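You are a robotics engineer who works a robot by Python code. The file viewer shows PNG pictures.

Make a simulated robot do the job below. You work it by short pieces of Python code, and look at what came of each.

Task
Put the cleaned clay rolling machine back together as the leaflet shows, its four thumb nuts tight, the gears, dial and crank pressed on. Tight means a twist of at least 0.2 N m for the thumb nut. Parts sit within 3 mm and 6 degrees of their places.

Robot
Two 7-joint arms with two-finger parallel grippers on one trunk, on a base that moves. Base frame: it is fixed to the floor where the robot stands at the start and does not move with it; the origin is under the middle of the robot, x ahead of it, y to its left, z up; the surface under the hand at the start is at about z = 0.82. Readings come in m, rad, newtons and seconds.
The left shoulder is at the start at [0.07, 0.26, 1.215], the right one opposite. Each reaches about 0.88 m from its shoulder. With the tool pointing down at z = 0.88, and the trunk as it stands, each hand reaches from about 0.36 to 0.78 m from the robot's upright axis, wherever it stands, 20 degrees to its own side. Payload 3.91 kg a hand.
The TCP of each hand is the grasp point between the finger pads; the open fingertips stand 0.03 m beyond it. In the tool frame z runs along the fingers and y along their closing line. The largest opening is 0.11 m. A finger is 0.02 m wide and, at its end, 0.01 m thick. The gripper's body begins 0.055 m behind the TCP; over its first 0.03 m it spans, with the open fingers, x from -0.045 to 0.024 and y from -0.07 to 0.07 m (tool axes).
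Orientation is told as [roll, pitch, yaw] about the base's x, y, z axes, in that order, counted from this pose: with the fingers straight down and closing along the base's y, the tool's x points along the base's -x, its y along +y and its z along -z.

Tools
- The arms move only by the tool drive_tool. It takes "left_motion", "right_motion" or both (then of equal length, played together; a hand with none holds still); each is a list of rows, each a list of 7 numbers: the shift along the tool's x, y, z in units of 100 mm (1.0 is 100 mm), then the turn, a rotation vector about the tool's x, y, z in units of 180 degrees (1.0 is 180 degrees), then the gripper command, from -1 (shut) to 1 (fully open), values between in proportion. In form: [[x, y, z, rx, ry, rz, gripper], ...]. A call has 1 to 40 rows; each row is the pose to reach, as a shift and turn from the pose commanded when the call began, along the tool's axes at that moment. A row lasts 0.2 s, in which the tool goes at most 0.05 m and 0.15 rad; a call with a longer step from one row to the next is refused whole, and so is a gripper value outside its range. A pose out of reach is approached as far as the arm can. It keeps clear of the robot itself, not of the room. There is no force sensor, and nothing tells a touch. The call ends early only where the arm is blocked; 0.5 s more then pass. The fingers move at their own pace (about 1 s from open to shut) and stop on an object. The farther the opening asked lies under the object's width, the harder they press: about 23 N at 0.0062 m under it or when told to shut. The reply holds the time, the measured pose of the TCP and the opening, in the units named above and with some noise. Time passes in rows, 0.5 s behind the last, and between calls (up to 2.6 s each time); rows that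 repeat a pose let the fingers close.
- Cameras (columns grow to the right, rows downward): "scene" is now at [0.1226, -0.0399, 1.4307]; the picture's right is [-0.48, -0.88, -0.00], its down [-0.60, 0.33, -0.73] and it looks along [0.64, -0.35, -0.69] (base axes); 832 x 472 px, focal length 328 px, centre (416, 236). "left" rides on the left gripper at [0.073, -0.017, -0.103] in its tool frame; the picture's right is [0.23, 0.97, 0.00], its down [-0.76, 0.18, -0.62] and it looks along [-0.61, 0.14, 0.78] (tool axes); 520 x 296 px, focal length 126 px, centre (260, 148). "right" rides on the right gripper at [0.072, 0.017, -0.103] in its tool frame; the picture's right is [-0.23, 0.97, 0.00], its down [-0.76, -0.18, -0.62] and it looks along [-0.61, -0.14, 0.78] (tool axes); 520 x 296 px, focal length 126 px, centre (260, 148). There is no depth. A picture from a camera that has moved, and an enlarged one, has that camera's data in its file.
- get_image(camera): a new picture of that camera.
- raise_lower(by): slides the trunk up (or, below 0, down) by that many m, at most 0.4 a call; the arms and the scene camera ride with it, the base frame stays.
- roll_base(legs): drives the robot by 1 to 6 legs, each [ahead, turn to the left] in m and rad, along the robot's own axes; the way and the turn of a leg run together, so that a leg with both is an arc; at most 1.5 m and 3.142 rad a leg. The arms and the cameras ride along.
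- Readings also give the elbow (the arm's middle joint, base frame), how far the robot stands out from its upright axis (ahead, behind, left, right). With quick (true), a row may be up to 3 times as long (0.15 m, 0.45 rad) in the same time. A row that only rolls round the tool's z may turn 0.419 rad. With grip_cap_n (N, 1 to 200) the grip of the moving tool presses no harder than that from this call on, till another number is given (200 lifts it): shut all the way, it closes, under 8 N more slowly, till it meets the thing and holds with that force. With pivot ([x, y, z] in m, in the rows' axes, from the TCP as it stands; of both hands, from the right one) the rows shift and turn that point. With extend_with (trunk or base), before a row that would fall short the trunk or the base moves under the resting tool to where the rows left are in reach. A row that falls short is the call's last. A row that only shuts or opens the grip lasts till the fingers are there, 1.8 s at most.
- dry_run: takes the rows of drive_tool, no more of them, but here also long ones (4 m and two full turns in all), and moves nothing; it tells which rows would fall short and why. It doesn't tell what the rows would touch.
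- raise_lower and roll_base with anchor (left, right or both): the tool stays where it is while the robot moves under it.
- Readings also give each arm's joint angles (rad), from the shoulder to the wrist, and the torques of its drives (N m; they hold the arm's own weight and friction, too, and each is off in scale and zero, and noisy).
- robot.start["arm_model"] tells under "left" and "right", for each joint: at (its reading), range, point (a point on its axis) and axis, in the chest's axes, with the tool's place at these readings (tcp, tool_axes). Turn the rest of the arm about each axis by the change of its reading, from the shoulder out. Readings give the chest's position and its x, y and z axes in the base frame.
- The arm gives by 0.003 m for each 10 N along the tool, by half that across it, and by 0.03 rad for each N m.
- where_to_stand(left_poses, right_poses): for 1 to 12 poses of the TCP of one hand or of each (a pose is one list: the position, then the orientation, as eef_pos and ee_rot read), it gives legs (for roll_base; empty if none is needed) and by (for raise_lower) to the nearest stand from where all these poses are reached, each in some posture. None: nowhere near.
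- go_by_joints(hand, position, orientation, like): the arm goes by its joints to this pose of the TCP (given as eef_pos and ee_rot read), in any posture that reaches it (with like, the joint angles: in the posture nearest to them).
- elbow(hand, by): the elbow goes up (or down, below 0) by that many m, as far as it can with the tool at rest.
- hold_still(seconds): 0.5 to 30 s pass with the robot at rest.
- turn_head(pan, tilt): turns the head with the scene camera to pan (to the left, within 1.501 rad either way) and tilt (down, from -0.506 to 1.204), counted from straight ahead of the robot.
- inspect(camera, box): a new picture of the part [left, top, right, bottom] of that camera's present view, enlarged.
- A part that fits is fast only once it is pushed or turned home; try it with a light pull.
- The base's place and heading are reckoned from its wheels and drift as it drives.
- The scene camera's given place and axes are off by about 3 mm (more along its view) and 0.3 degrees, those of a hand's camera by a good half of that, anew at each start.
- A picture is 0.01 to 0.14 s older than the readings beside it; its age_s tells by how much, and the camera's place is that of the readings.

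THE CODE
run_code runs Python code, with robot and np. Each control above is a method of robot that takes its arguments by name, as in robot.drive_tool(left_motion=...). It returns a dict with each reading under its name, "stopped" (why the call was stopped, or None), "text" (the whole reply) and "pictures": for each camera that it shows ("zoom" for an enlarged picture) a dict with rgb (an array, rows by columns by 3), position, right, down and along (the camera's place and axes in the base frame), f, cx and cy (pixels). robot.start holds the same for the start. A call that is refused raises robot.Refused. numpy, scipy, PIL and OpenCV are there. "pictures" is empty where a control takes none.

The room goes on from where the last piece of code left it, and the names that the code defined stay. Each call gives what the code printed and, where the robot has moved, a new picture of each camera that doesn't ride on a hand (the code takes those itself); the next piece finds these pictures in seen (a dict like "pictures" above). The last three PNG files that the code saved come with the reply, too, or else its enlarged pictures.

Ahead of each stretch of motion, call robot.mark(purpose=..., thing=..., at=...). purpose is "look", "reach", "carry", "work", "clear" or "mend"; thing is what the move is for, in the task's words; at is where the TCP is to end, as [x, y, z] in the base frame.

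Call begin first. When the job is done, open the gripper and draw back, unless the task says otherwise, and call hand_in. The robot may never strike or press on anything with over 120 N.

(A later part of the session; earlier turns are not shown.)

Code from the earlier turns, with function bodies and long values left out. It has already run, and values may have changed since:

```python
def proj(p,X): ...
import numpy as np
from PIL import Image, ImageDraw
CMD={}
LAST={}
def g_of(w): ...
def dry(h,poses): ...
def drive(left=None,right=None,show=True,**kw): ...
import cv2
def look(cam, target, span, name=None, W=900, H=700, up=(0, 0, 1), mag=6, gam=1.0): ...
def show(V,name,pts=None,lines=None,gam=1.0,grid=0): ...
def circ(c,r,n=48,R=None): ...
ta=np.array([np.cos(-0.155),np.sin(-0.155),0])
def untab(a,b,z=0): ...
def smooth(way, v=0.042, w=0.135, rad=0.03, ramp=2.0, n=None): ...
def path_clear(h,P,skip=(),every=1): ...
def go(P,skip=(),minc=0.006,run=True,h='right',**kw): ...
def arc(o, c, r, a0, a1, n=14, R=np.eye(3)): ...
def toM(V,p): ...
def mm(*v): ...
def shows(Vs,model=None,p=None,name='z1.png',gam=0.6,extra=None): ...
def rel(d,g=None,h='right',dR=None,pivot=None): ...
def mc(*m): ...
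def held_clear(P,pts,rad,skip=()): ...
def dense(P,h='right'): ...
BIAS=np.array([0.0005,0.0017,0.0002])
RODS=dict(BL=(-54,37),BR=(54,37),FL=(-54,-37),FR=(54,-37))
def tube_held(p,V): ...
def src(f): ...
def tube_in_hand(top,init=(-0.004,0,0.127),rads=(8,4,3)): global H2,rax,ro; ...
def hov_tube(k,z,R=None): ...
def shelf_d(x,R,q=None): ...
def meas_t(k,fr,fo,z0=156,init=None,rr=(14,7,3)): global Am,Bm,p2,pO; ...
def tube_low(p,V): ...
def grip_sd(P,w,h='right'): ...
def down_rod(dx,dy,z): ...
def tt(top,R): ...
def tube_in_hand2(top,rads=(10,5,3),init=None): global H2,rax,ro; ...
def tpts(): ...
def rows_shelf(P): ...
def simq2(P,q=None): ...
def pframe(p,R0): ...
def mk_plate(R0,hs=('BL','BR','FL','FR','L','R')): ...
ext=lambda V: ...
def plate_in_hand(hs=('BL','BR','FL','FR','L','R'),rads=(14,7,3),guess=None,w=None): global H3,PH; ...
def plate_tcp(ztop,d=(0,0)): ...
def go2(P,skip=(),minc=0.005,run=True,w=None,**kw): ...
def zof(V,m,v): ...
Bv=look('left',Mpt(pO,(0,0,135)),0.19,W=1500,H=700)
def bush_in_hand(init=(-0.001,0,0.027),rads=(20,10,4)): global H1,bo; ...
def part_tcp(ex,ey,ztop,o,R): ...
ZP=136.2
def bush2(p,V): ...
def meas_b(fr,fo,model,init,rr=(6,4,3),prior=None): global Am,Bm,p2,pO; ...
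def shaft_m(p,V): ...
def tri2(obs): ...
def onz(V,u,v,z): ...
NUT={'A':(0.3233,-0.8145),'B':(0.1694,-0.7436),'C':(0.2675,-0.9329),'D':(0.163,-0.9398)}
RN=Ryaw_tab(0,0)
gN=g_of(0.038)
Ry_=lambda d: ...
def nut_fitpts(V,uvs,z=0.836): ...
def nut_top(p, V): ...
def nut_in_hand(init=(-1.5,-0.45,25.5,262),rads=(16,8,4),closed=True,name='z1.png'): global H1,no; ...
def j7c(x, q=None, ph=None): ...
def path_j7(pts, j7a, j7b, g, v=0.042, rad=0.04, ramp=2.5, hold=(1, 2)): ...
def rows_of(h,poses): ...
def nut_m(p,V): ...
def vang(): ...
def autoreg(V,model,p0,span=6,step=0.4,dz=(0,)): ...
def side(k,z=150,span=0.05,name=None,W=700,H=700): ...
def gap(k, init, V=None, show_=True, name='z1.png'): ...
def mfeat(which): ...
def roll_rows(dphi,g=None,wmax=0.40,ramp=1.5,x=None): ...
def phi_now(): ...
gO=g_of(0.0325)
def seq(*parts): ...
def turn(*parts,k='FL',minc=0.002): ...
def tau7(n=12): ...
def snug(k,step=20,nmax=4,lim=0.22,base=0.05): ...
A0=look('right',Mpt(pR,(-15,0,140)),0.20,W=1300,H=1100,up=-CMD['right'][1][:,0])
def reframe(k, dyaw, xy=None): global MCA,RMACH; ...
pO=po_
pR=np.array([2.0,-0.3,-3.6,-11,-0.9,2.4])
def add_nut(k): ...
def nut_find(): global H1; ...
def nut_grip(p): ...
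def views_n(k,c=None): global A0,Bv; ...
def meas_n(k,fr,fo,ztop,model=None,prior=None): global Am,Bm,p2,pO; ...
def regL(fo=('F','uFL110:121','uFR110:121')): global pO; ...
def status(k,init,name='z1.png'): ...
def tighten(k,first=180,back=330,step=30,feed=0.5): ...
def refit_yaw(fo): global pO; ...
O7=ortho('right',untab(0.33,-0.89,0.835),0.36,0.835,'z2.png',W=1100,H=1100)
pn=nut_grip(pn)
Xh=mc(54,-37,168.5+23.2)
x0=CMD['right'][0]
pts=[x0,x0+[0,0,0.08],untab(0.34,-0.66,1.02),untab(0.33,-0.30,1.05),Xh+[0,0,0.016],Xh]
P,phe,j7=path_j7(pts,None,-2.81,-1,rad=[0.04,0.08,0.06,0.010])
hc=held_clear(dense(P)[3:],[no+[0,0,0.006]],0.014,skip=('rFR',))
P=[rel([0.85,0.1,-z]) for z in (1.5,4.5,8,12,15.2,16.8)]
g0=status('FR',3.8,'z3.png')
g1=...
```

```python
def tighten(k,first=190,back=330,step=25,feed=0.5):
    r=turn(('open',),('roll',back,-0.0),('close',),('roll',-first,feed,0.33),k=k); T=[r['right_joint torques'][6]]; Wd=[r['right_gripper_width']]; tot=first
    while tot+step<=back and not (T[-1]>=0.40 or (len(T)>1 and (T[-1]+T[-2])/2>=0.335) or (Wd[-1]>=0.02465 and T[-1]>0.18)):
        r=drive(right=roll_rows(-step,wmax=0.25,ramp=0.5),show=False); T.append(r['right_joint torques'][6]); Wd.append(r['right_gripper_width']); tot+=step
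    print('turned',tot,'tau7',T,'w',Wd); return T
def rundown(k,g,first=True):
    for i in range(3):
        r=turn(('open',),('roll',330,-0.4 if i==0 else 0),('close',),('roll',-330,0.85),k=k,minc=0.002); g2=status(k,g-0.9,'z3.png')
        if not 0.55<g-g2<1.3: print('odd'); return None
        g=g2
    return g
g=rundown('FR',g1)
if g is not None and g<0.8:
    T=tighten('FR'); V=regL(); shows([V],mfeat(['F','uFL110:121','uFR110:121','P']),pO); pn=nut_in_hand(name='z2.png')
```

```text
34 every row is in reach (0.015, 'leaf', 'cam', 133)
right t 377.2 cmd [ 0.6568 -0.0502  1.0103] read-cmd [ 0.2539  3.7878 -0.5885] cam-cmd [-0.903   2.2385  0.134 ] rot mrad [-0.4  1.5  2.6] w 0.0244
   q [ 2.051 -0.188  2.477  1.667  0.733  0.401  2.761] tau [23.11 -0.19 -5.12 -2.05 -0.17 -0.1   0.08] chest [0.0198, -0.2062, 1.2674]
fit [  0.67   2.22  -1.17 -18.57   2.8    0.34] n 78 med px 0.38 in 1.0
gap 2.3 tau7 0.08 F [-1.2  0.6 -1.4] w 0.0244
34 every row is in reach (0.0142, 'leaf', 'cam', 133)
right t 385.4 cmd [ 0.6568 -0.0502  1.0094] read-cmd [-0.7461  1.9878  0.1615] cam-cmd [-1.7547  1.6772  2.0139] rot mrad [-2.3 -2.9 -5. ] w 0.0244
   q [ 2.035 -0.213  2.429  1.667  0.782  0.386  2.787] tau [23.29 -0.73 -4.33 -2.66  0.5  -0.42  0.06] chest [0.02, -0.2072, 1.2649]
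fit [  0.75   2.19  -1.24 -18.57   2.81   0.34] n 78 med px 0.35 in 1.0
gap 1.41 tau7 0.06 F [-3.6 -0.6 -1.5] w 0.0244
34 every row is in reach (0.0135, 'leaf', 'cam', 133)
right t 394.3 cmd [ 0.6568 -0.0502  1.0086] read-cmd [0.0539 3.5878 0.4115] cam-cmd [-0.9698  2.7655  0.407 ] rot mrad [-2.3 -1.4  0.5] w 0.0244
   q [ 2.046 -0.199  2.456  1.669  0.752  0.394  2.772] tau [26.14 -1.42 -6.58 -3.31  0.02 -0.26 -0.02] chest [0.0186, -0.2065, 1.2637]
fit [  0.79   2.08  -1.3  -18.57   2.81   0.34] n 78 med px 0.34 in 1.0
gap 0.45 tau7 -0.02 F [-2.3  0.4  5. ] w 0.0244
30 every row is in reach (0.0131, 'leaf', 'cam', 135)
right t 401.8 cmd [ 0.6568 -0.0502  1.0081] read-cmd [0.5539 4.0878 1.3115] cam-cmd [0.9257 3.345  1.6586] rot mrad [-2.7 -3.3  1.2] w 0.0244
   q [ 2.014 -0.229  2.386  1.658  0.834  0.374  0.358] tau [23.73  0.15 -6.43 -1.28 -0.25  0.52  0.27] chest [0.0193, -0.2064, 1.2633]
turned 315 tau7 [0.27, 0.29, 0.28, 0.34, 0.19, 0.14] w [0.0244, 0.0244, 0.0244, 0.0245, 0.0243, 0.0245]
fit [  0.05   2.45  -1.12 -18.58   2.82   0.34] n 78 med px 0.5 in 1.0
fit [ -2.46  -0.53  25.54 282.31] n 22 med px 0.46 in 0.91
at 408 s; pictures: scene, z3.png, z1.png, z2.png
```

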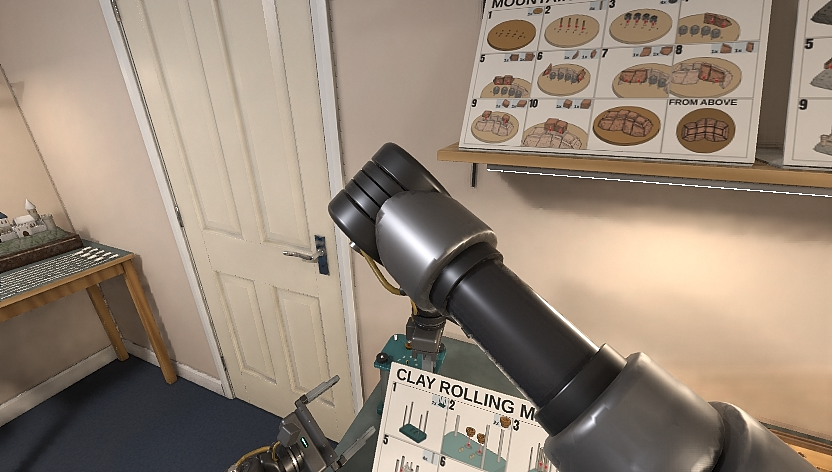

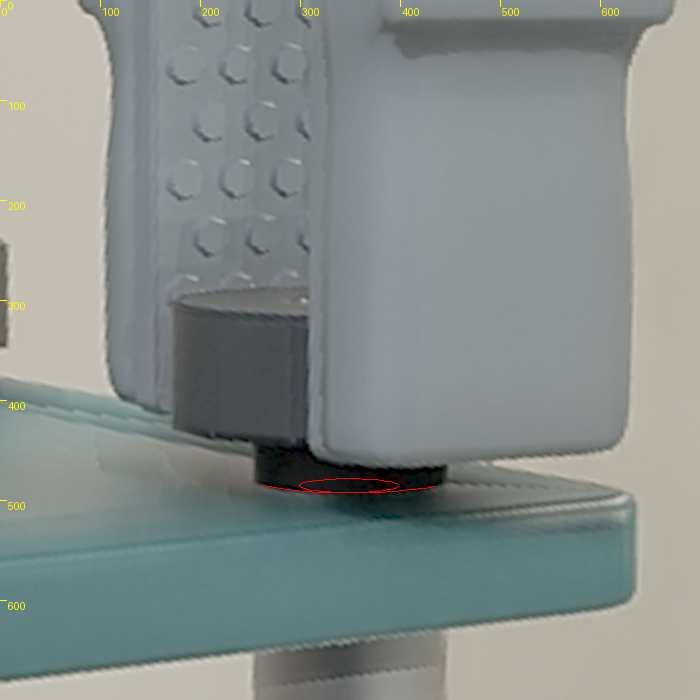

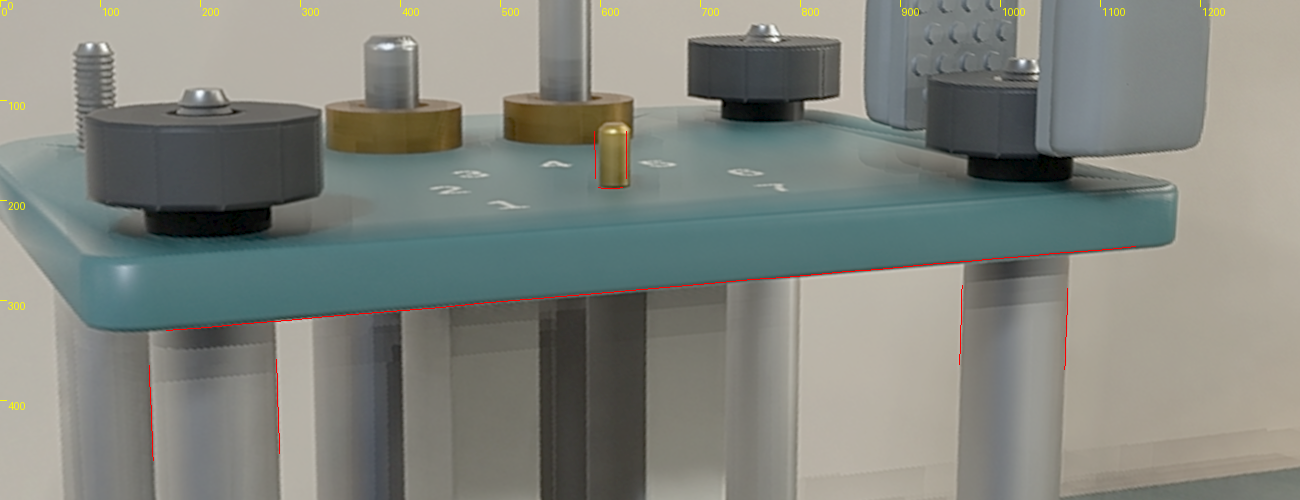

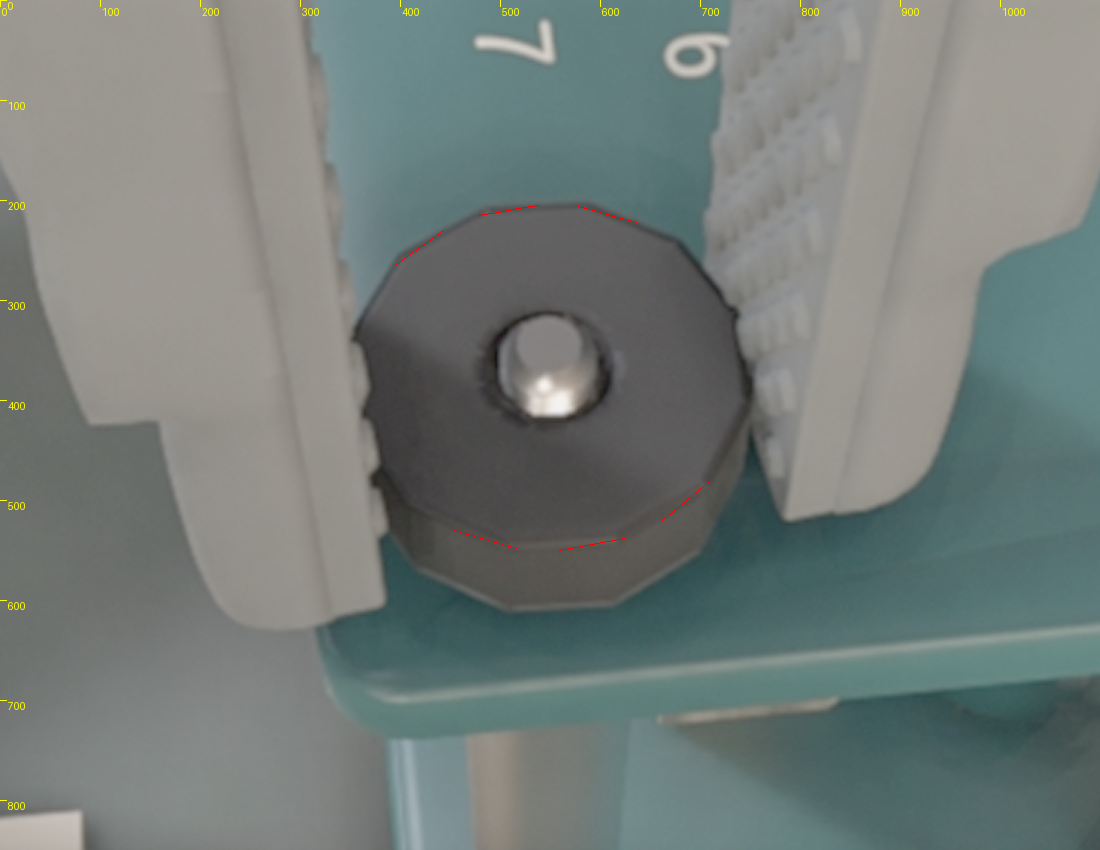

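```python
dy_=refit_yaw(['F','uFL105:121','uFR105:121','uBL100:112','rBL146:149']); print(dy_)
dy_=float(np.clip(dy_,-0.015,0.005)); reframe('FR',dy_); pR[3]+=dy_*1e3; add_nut('FR')
x0,R0_,_=CMD['right']; XN=untab(*NUT['D'],0.8610)-BIAS*[1,1,0]+0.0005*ta; print(phi_now())
way=[(x0,R0_,gO),(x0+[0,0,0.05],R0_,gO),(untab(0.325,-0.40,1.045),Ry_(-50),gN),(untab(0.29,-0.78,1.0),Ry_(-8),gN),(XN+[0,0,0.07],RN,g_of(0.036)),(XN,RN,g_of(0.036))]
P=smooth(way,rad=[0.016,0.06,0.06,0.028],ramp=2.5)
print(path_clear('right',dense(P),skip=('top','nFR','rFR','uFR')))
robot.mark(purpose='clear',thing='thumb nut',at=[float(v) for v in x0+[0,0,0.05]])
drive(right=[way[0]],show=False); print('idle tau7',LAST['right_joint torques'][6])
robot.mark(purpose='reach',thing='thumb nut',at=[float(v) for v in XN])
r=go(P,skip=('top','nFR','rFR','uFR'),minc=0.004)
if r: pn=nut_find()
```

```text
fit [  0.02   2.47  -1.13 -18.58   2.83   0.34] n 78 med px 0.49 in 1.0
fit [  0.14   2.34  -1.21 -20.68   2.84   0.34] n 121 med px 0.46 in 1.0
-0.002101392785607697
shift [ 0.11 -0.95  0.  ]
-80.8624003836321
(0.0093, 'rim', 'tip', 136)
idle tau7 0.06
25 rows (0.0093, 'rim', 'tip', 24) {'q': array([ 2.31,  1.59,  1.36,  1.5 ,  1.05,  0.03, -0.57]), 'err': np.float64(0.0), 'leaf': np.float64(0.103), 'shelf': np.float64(0.022), 'marg': np.float64(0.17)} every row is in reach
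right t 414.1 cmd [ 0.396  -0.8005  0.861 ] read-cmd [ 0.3465  3.1744 -1.7   ] cam-cmd [ 0.5869  1.2025 -1.0361] rot mrad [-0.  -2.  -1.8] w 0.0367
   q [ 2.26   1.588  1.419  1.503  1.035  0.024 -0.574] tau [ -7.04 -14.86  -6.49   0.02   0.07  -0.17   0.08] chest [0.0187, -0.2075, 1.2651]
fit [ -0.57   0.26  25.56 428.51] n 47 med px 0.71 in 0.94
at 414 s; pictures: scene, z2.png, z1.png
```

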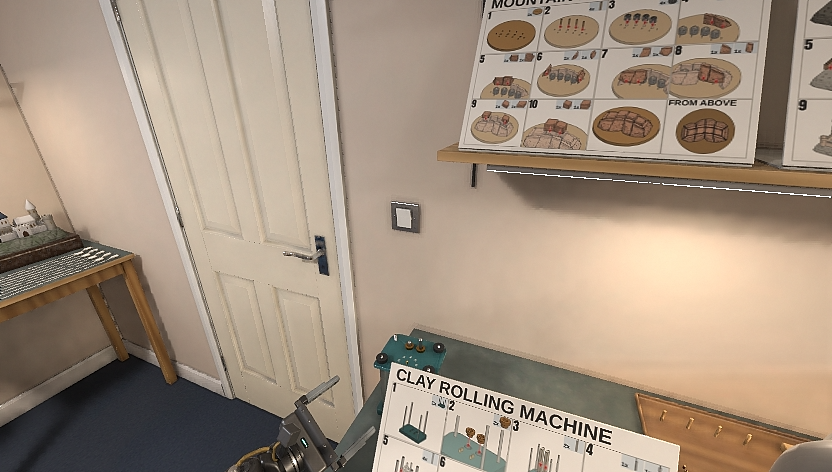

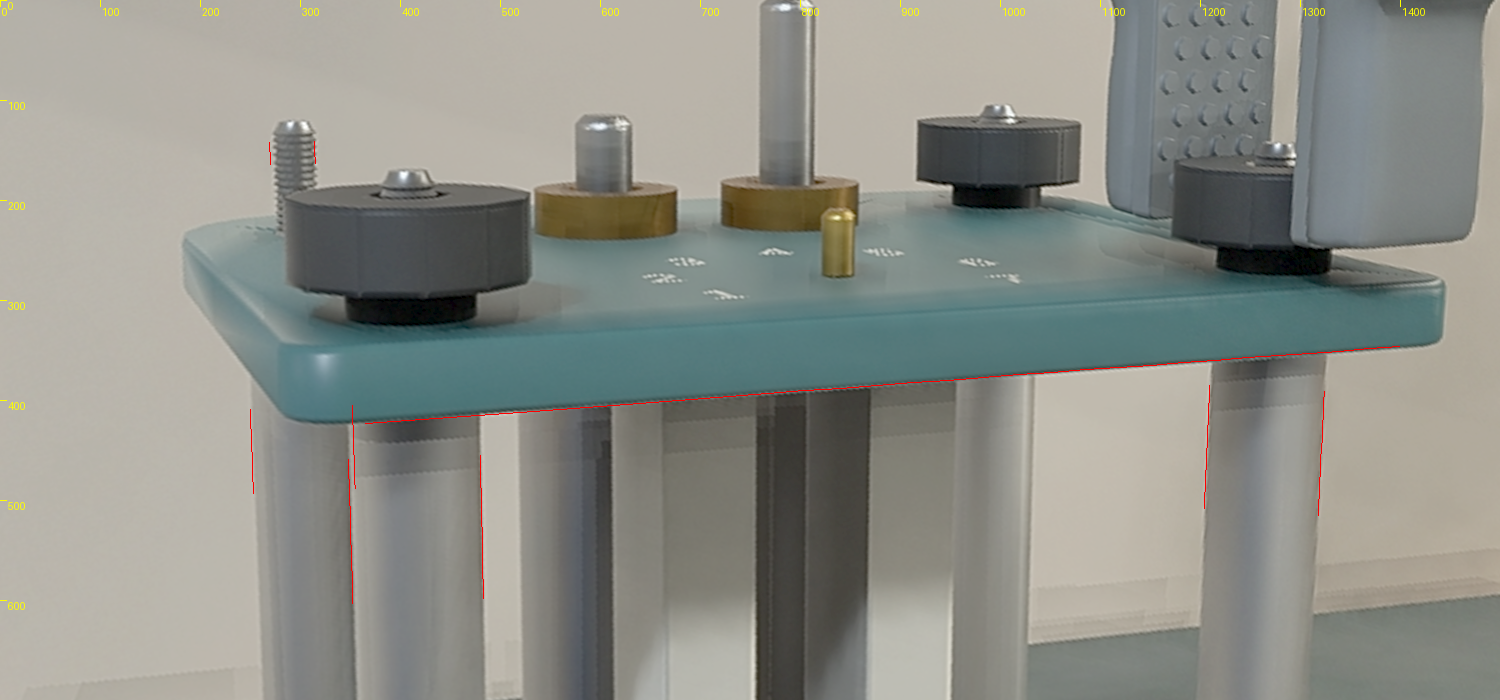

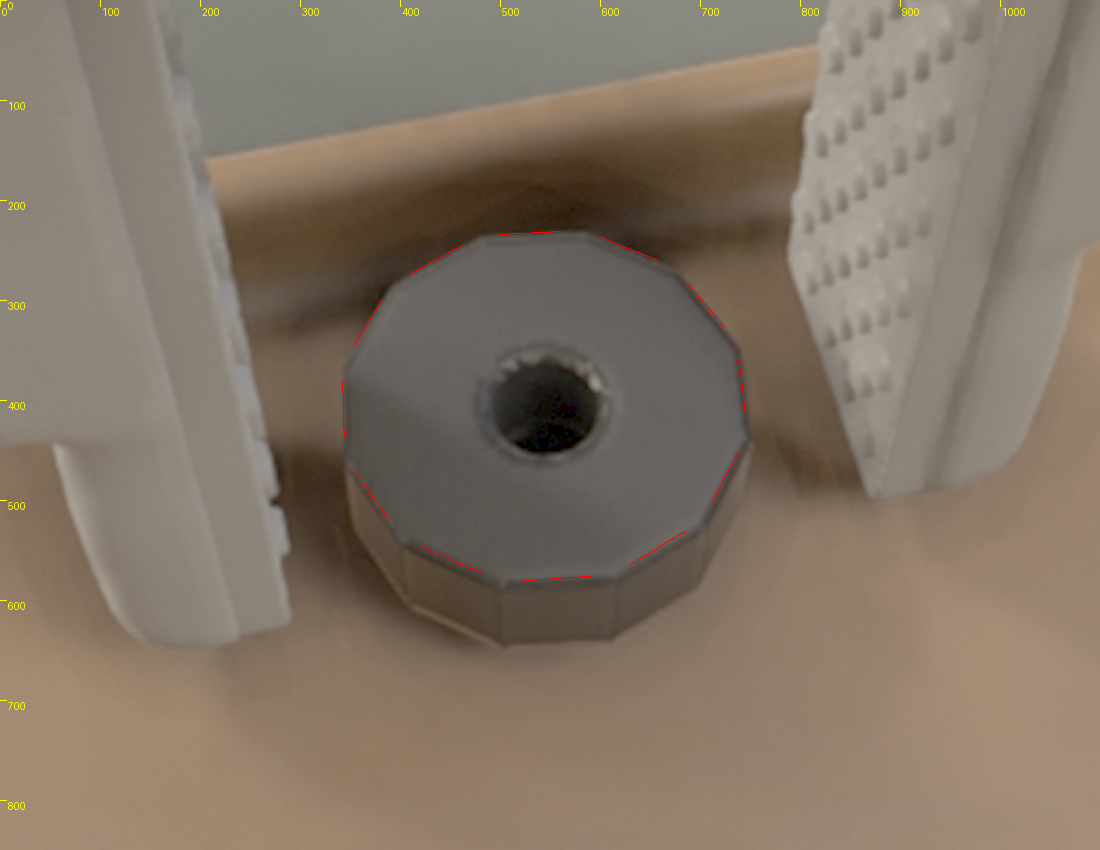

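```python
CK1=look('right',untab(0.20,-0.845,0.86),0.13,W=1100,H=800); show(CK1,'z3.png',gam=0.6,grid=100)
pn=nut_grip(pn)
Xh=mc(-54,37,168.5+23.2); x0=CMD['right'][0]
pts=[x0,x0+[0,0,0.09],untab(0.34,-0.66,1.02),untab(0.355,-0.28,1.06),Xh+[0,0,0.026],Xh]
res=path_j7(pts,None,-2.78,-1,rad=[0.04,0.08,0.06,0.014]); P,phe,j7=res; print(len(P),phe,j7.min())
hc=held_clear(dense(P)[3:],[no+[0,0,0.006]],0.014,skip=('rBL',)); print(hc)
robot.mark(purpose='carry',thing='thumb nut',at=[float(v) for v in mc(-54,37,176)])
if hc[0]>0.004 and LAST['right_gripper_width']<0.0247:
    r=go2(P)
    if r:
        rH=dict(LAST); regL(); views_n('BL'); shows([A0,Bv],mfeat(['HBL','P','UL','UR','TBR','TFL']),pO,name='z2.png')
        print(dry('right',[(Xh,Ry_(150),-1),(Xh,Ry_(50),-1),(Xh,Ry_(-50),-1),(Xh-[0,0,0.018],Ry_(phe-330),-1)]))
```

```text
shift 2.0882550554341237 1.0190996418984142 turn -9.551734137245566
w 0.0243
fit [ -3.09  -0.63  25.87 258.11] n 24 med px 0.33 in 1.0
35 245.54019828372427 -2.822048006358198
(0.0044, 'roR', 143)
35 rows (0.0095, 'rim', 'tip', 0) {'q': array([ 1.75,  0.01,  2.24,  0.62,  1.3 ,  0.65, -2.43]), 'err': np.float64(0.0), 'leaf': np.float64(0.134), 'shelf': np.float64(0.019), 'marg': np.float64(0.13)} every row is in reach
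right t 422.9 cmd [0.7427 0.0487 1.0282] read-cmd [-0.5876  3.5383  0.5615] cam-cmd [-1.5662  2.4457 -0.0129] rot mrad [ 5.5 -0.9 -1.2] w 0.0243
   q [ 1.77  -0.003  2.295  0.679  1.234  0.675 -2.485] tau [25.65 -1.49 -3.72 -4.11  0.37 -0.15  0.22] chest [0.0203, -0.2064, 1.2645]
fit [ -0.33   1.88  -1.32 -20.68   2.84   0.34] n 78 med px 0.58 in 1.0
every row is in reach
at 423 s; pictures: scene, z3.png, z1.png, z2.png
```

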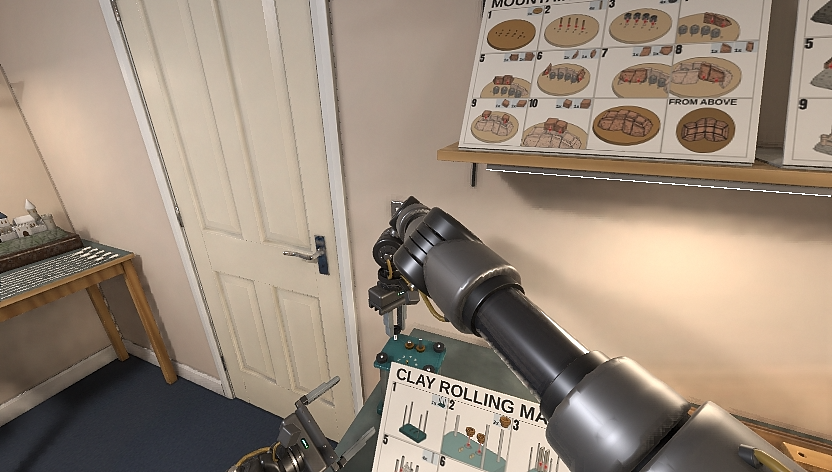

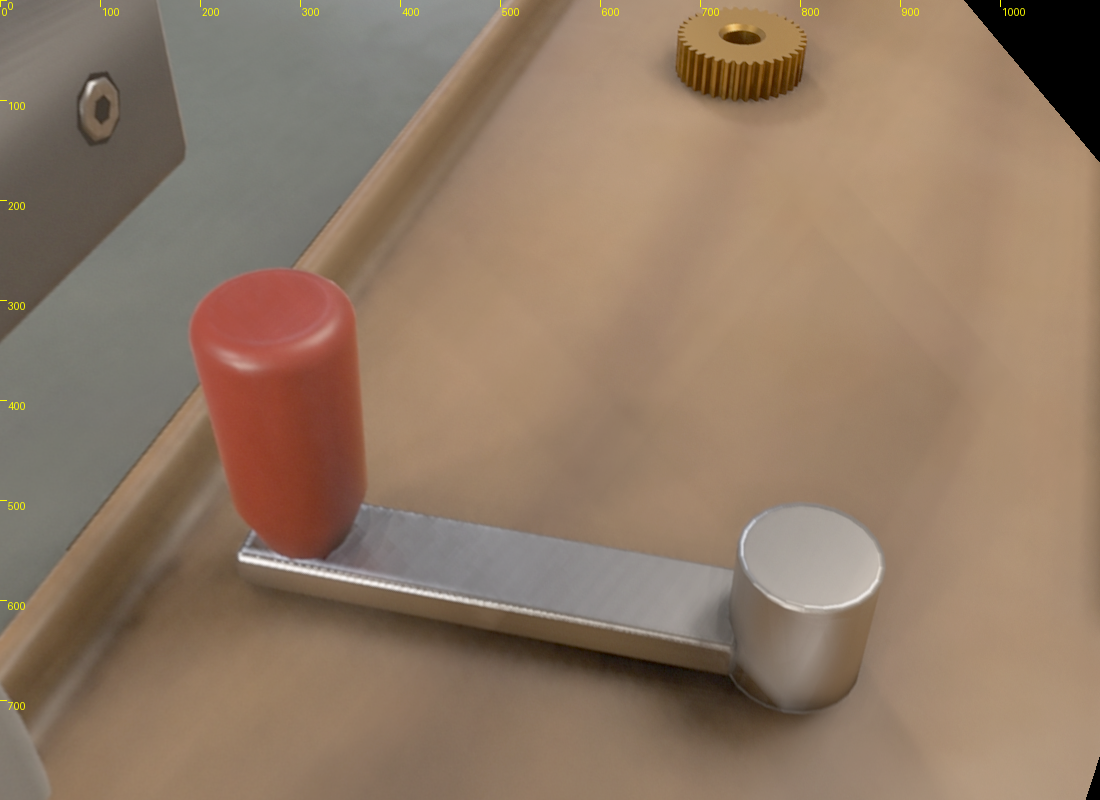

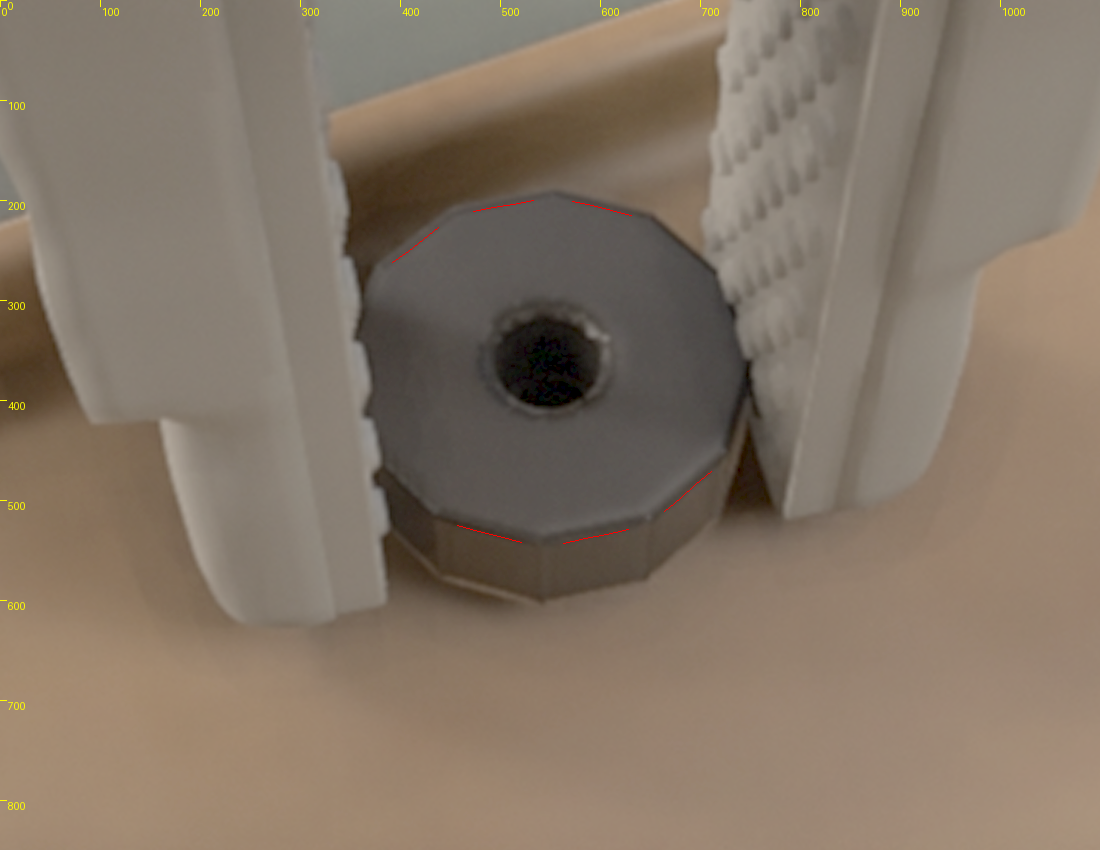

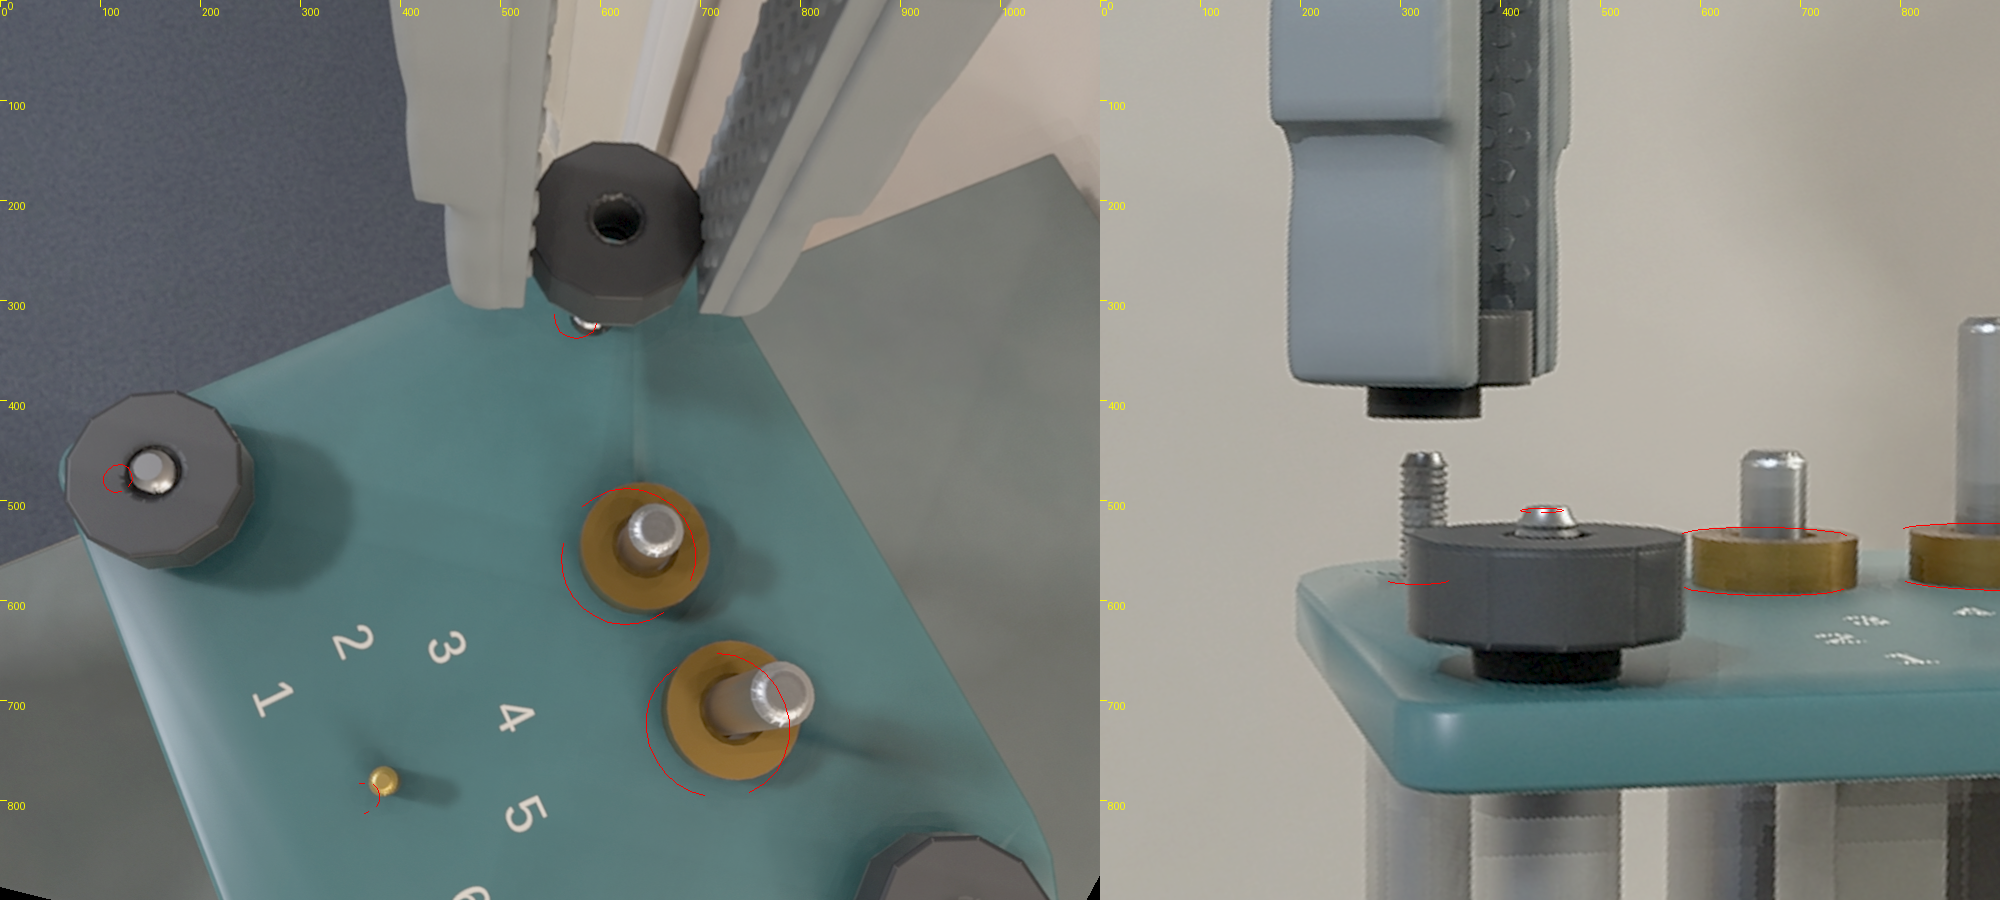

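```python
pt=meas_n('BL',['HBL','UL','UR','TFL'],['rBL144:149'],168.5)
```

```text
fit [  2.91   1.9   -4.2  -22.53  -0.9    2.41] n 66 med px 0.82 in 1.0
fit [ -0.41   1.62  -1.32 -20.68   2.84   0.34] n 24 med px 0.19 in 1.0
fit [ -53.41   37.09  169.28 -205.6 ] n 42 med px 0.34 in 1.0
at 423 s; pictures: z1.png
```

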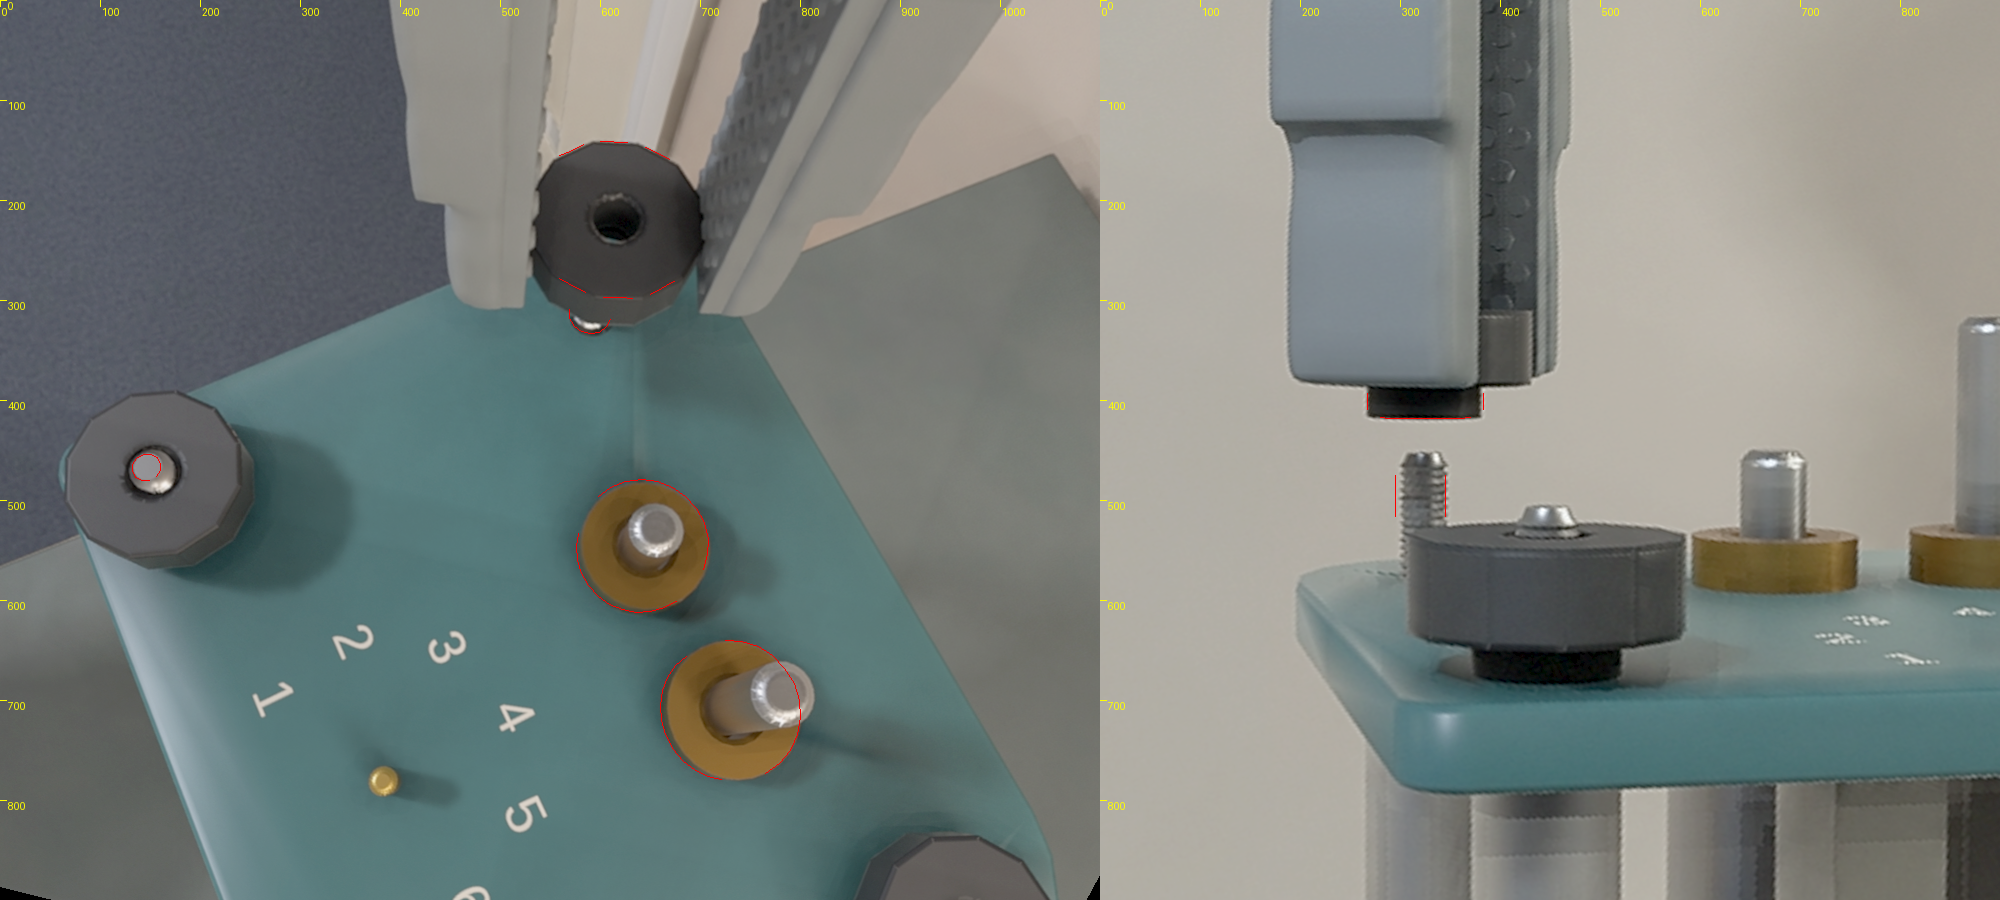

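```python
def gap(k,init,V=None,show_=True,name='z1.png'):
    V=V or side(k,z=146); Vm=toM(V,pO); xy=RODS[k]; rng=((-65,-32),(32,65)) if k!='BL' else ((-70,-30),)
    m=lambda p,W:[arc(W['position'],mm(xy[0],xy[1],ZP+p[0]),0.007,a,b,8) for a,b in rng]
    S=cv2.GaussianBlur(np.sqrt(V['rgb'].astype(np.float32).mean(2)/255),(0,0),1.2); gy=np.gradient(S,axis=0); hs=np.arange(max(-1.5,init-2),init+2,0.03); sc=[]
    for h_ in hs:
        uv=proj(Vm,np.vstack(m([h_],Vm)))-.5; sc.append(cv2.remap(gy,uv[:,0][None].astype(np.float32),uv[:,1][None].astype(np.float32),cv2.INTER_LINEAR).mean())
    h_=hs[int(np.argmax(sc))]
    if show_: shows([Vm],m,[h_,0],gam=0.5,name=name,extra=lambda W:[circ(mm(*xy,ZP),.0036)])
    return round(float(h_),2)
P=[rel([-0.2,-0.1,-z]) for z in (1.5,4.5,8,12,15.4,17.0)]
r=drive(right=P); g0=status('BL',3.8,'z3.png')
robot.mark(purpose='work',thing='thumb nut',at=[float(v) for v in CMD['right'][0]])
if 3.3<g0<4.6:
    r=turn(('roll',-330,0.7),k='BL'); g1=status('BL',g0-0.9)
    print('shelf',shelf_d(None,None,np.array(LAST['right_joint angles']))[0])
```

```text
right t 424.2 cmd [0.7426 0.0489 1.0112] read-cmd [-1.0111  2.7282  1.1615] cam-cmd [-0.8085  2.5408  2.0781] rot mrad [ 1.4 -0.8  1.1] w 0.0243
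   q [ 1.738 -0.005  2.288  0.672  1.216  0.654 -2.491] tau [26.45 -1.54 -3.39 -3.35 -0.26 -0.35  0.07] chest [0.02, -0.2071, 1.2648]
fit [ -1.19   1.65  -2.39 -20.69   2.85   0.33] n 78 med px 0.54 in 1.0
gap 4.47 tau7 0.07 F [-1.6  2.5 -0.5] w 0.0243
16 every row is in reach (0.0082, 'ubL', 'tip', 18)
right t 427.8 cmd [0.7426 0.0489 1.0105] read-cmd [-0.3111  2.9282  0.5615] cam-cmd [-0.9166  1.6747  1.5225] rot mrad [-0.2 -3.6 -0.9] w 0.0243
   q [ 1.834 -0.003  2.566  0.892  0.841  0.791  2.936] tau [26.3  -1.22 -2.5  -3.96  0.07  0.    0.13] chest [0.0182, -0.2068, 1.2672]
fit [ -1.2    1.74  -2.6  -20.69   2.86   0.33] n 78 med px 0.51 in 1.0
gap 3.52 tau7 0.13 F [0.  0.8 0.4] w 0.0243
shelf 0.081
at 428 s; pictures: scene, z3.png, z1.png
```

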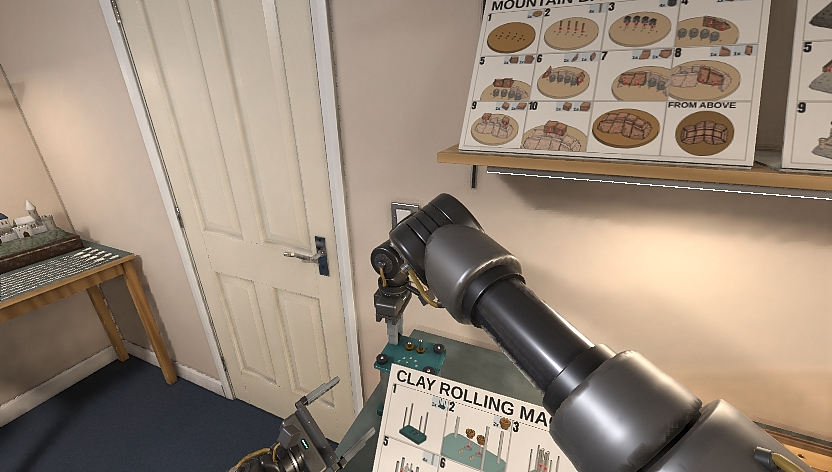

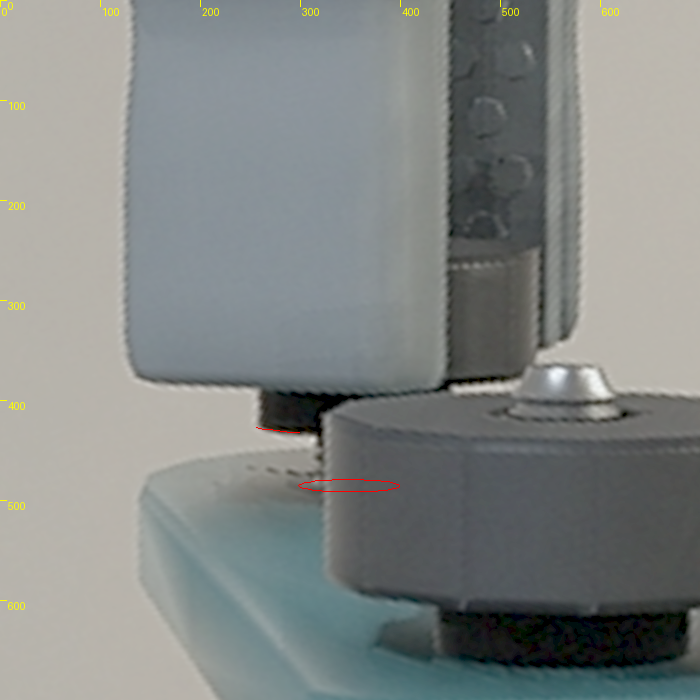

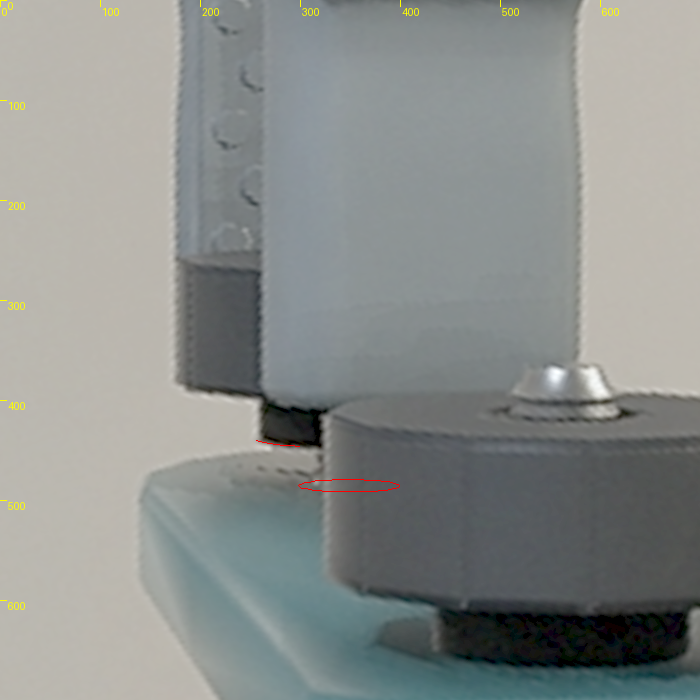

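```python
def tighten(k,first=200,back=330,step=30,feed=0.5):
    r=turn(('open',),('roll',back,-0.0),('close',),('roll',-first,feed,0.33),k=k); T=[r['right_joint torques'][6]]; Wd=[r['right_gripper_width']]; tot=first
    while tot+step<=back and not (T[-1]>=0.40 or (len(T)>1 and (T[-1]+T[-2])/2>=0.335) or (Wd[-1]>=0.02465 and T[-1]>0.18) or (len(T)>2 and max(T)>0.3 and T[-1]<max(T)-0.1)):
        r=drive(right=roll_rows(-step,wmax=0.25,ramp=0.5),show=False); T.append(r['right_joint torques'][6]); Wd.append(r['right_gripper_width']); tot+=step
    print('turned',tot,'tau7',T,'w',Wd); return T
g=rundown('BL',g1)
if g is not None and g<1.1:
    T=tighten('BL'); V=regL(); shows([V],mfeat(['F','uFL110:121','uFR110:121','P']),pO); pn=nut_in_hand(name='z2.png')
```

```text
34 every row is in reach (0.0049, 'ubL', 'tip', 19)
right t 436.0 cmd [0.7426 0.0489 1.0101] read-cmd [0.5889 2.8282 0.1115] cam-cmd [0.3335 1.5282 1.9622] rot mrad [-3.4  0.4 -1.7] w 0.0243
   q [1.833 0.    2.56  0.871 0.864 0.805 2.958] tau [26.84 -0.75 -2.77 -4.49  0.19 -0.07  0.03] chest [0.019, -0.2056, 1.2625]
fit [ -1.23   1.84  -2.52 -20.7    2.87   0.33] n 78 med px 0.55 in 1.0
gap 2.6 tau7 0.03 F [0.2 1.1 1.4] w 0.0243
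34 every row is in reach (0.0045, 'ubL', 'tip', 19)
right t 444.3 cmd [0.7426 0.0489 1.0092] read-cmd [0.4889 2.9282 0.5615] cam-cmd [-0.7598  2.2291  1.5764] rot mrad [-3.2 -2.  -2.5] w 0.0243
   q [ 1.834 -0.003  2.559  0.881  0.857  0.796  2.95 ] tau [26.24 -0.98 -3.06 -4.69 -0.18  0.11  0.1 ] chest [0.0181, -0.2061, 1.264]
fit [ -1.18   1.68  -2.42 -20.7    2.88   0.33] n 78 med px 0.56 in 1.0
gap 1.68 tau7 0.1 F [0.  2.  0.5] w 0.0243
34 every row is in reach (0.0042, 'ubL', 'tip', 19)
right t 452.8 cmd [0.7426 0.0489 1.0084] read-cmd [0.0889 1.5282 0.2115] cam-cmd [ 0.2418  2.4877 -0.9438] rot mrad [-1.3 -1.9 -4.1] w 0.0243
   q [ 1.833 -0.002  2.581  0.895  0.819  0.792  2.922] tau [27.7   0.3  -4.01 -4.8  -0.12  0.19  0.07] chest [0.0192, -0.2064, 1.2683]
fit [ -0.91   2.04  -1.94 -20.7    2.89   0.33] n 78 med px 0.56 in 1.0
gap 0.55 tau7 0.07 F [1.8 2.3 3.2] w 0.0243
31 every row is in reach (0.004, 'ubL', 'tip', 19)
right t 460.2 cmd [0.7426 0.0489 1.0079] read-cmd [-0.2111  1.6282  1.1115] cam-cmd [-0.2508  1.9954  0.6712] rot mrad [-0.9 -2.5  7.2] w 0.0243
   q [ 1.765 -0.007  2.375  0.738  1.114  0.71   0.899] tau [27.57 -1.14 -3.32 -3.44 -0.14  0.07  0.31] chest [0.0195, -0.2063, 1.2635]
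turned 230 tau7 [0.31, 0.4] w [0.0243, 0.0243]
fit [ -0.89   2.17  -2.07 -20.71   2.9    0.33] n 78 med px 0.54 in 1.0
fit [ -2.63  -0.77  26.45 257.26] n 24 med px 0.49 in 1.0
at 461 s; pictures: scene, z3.png, z1.png, z2.png
```

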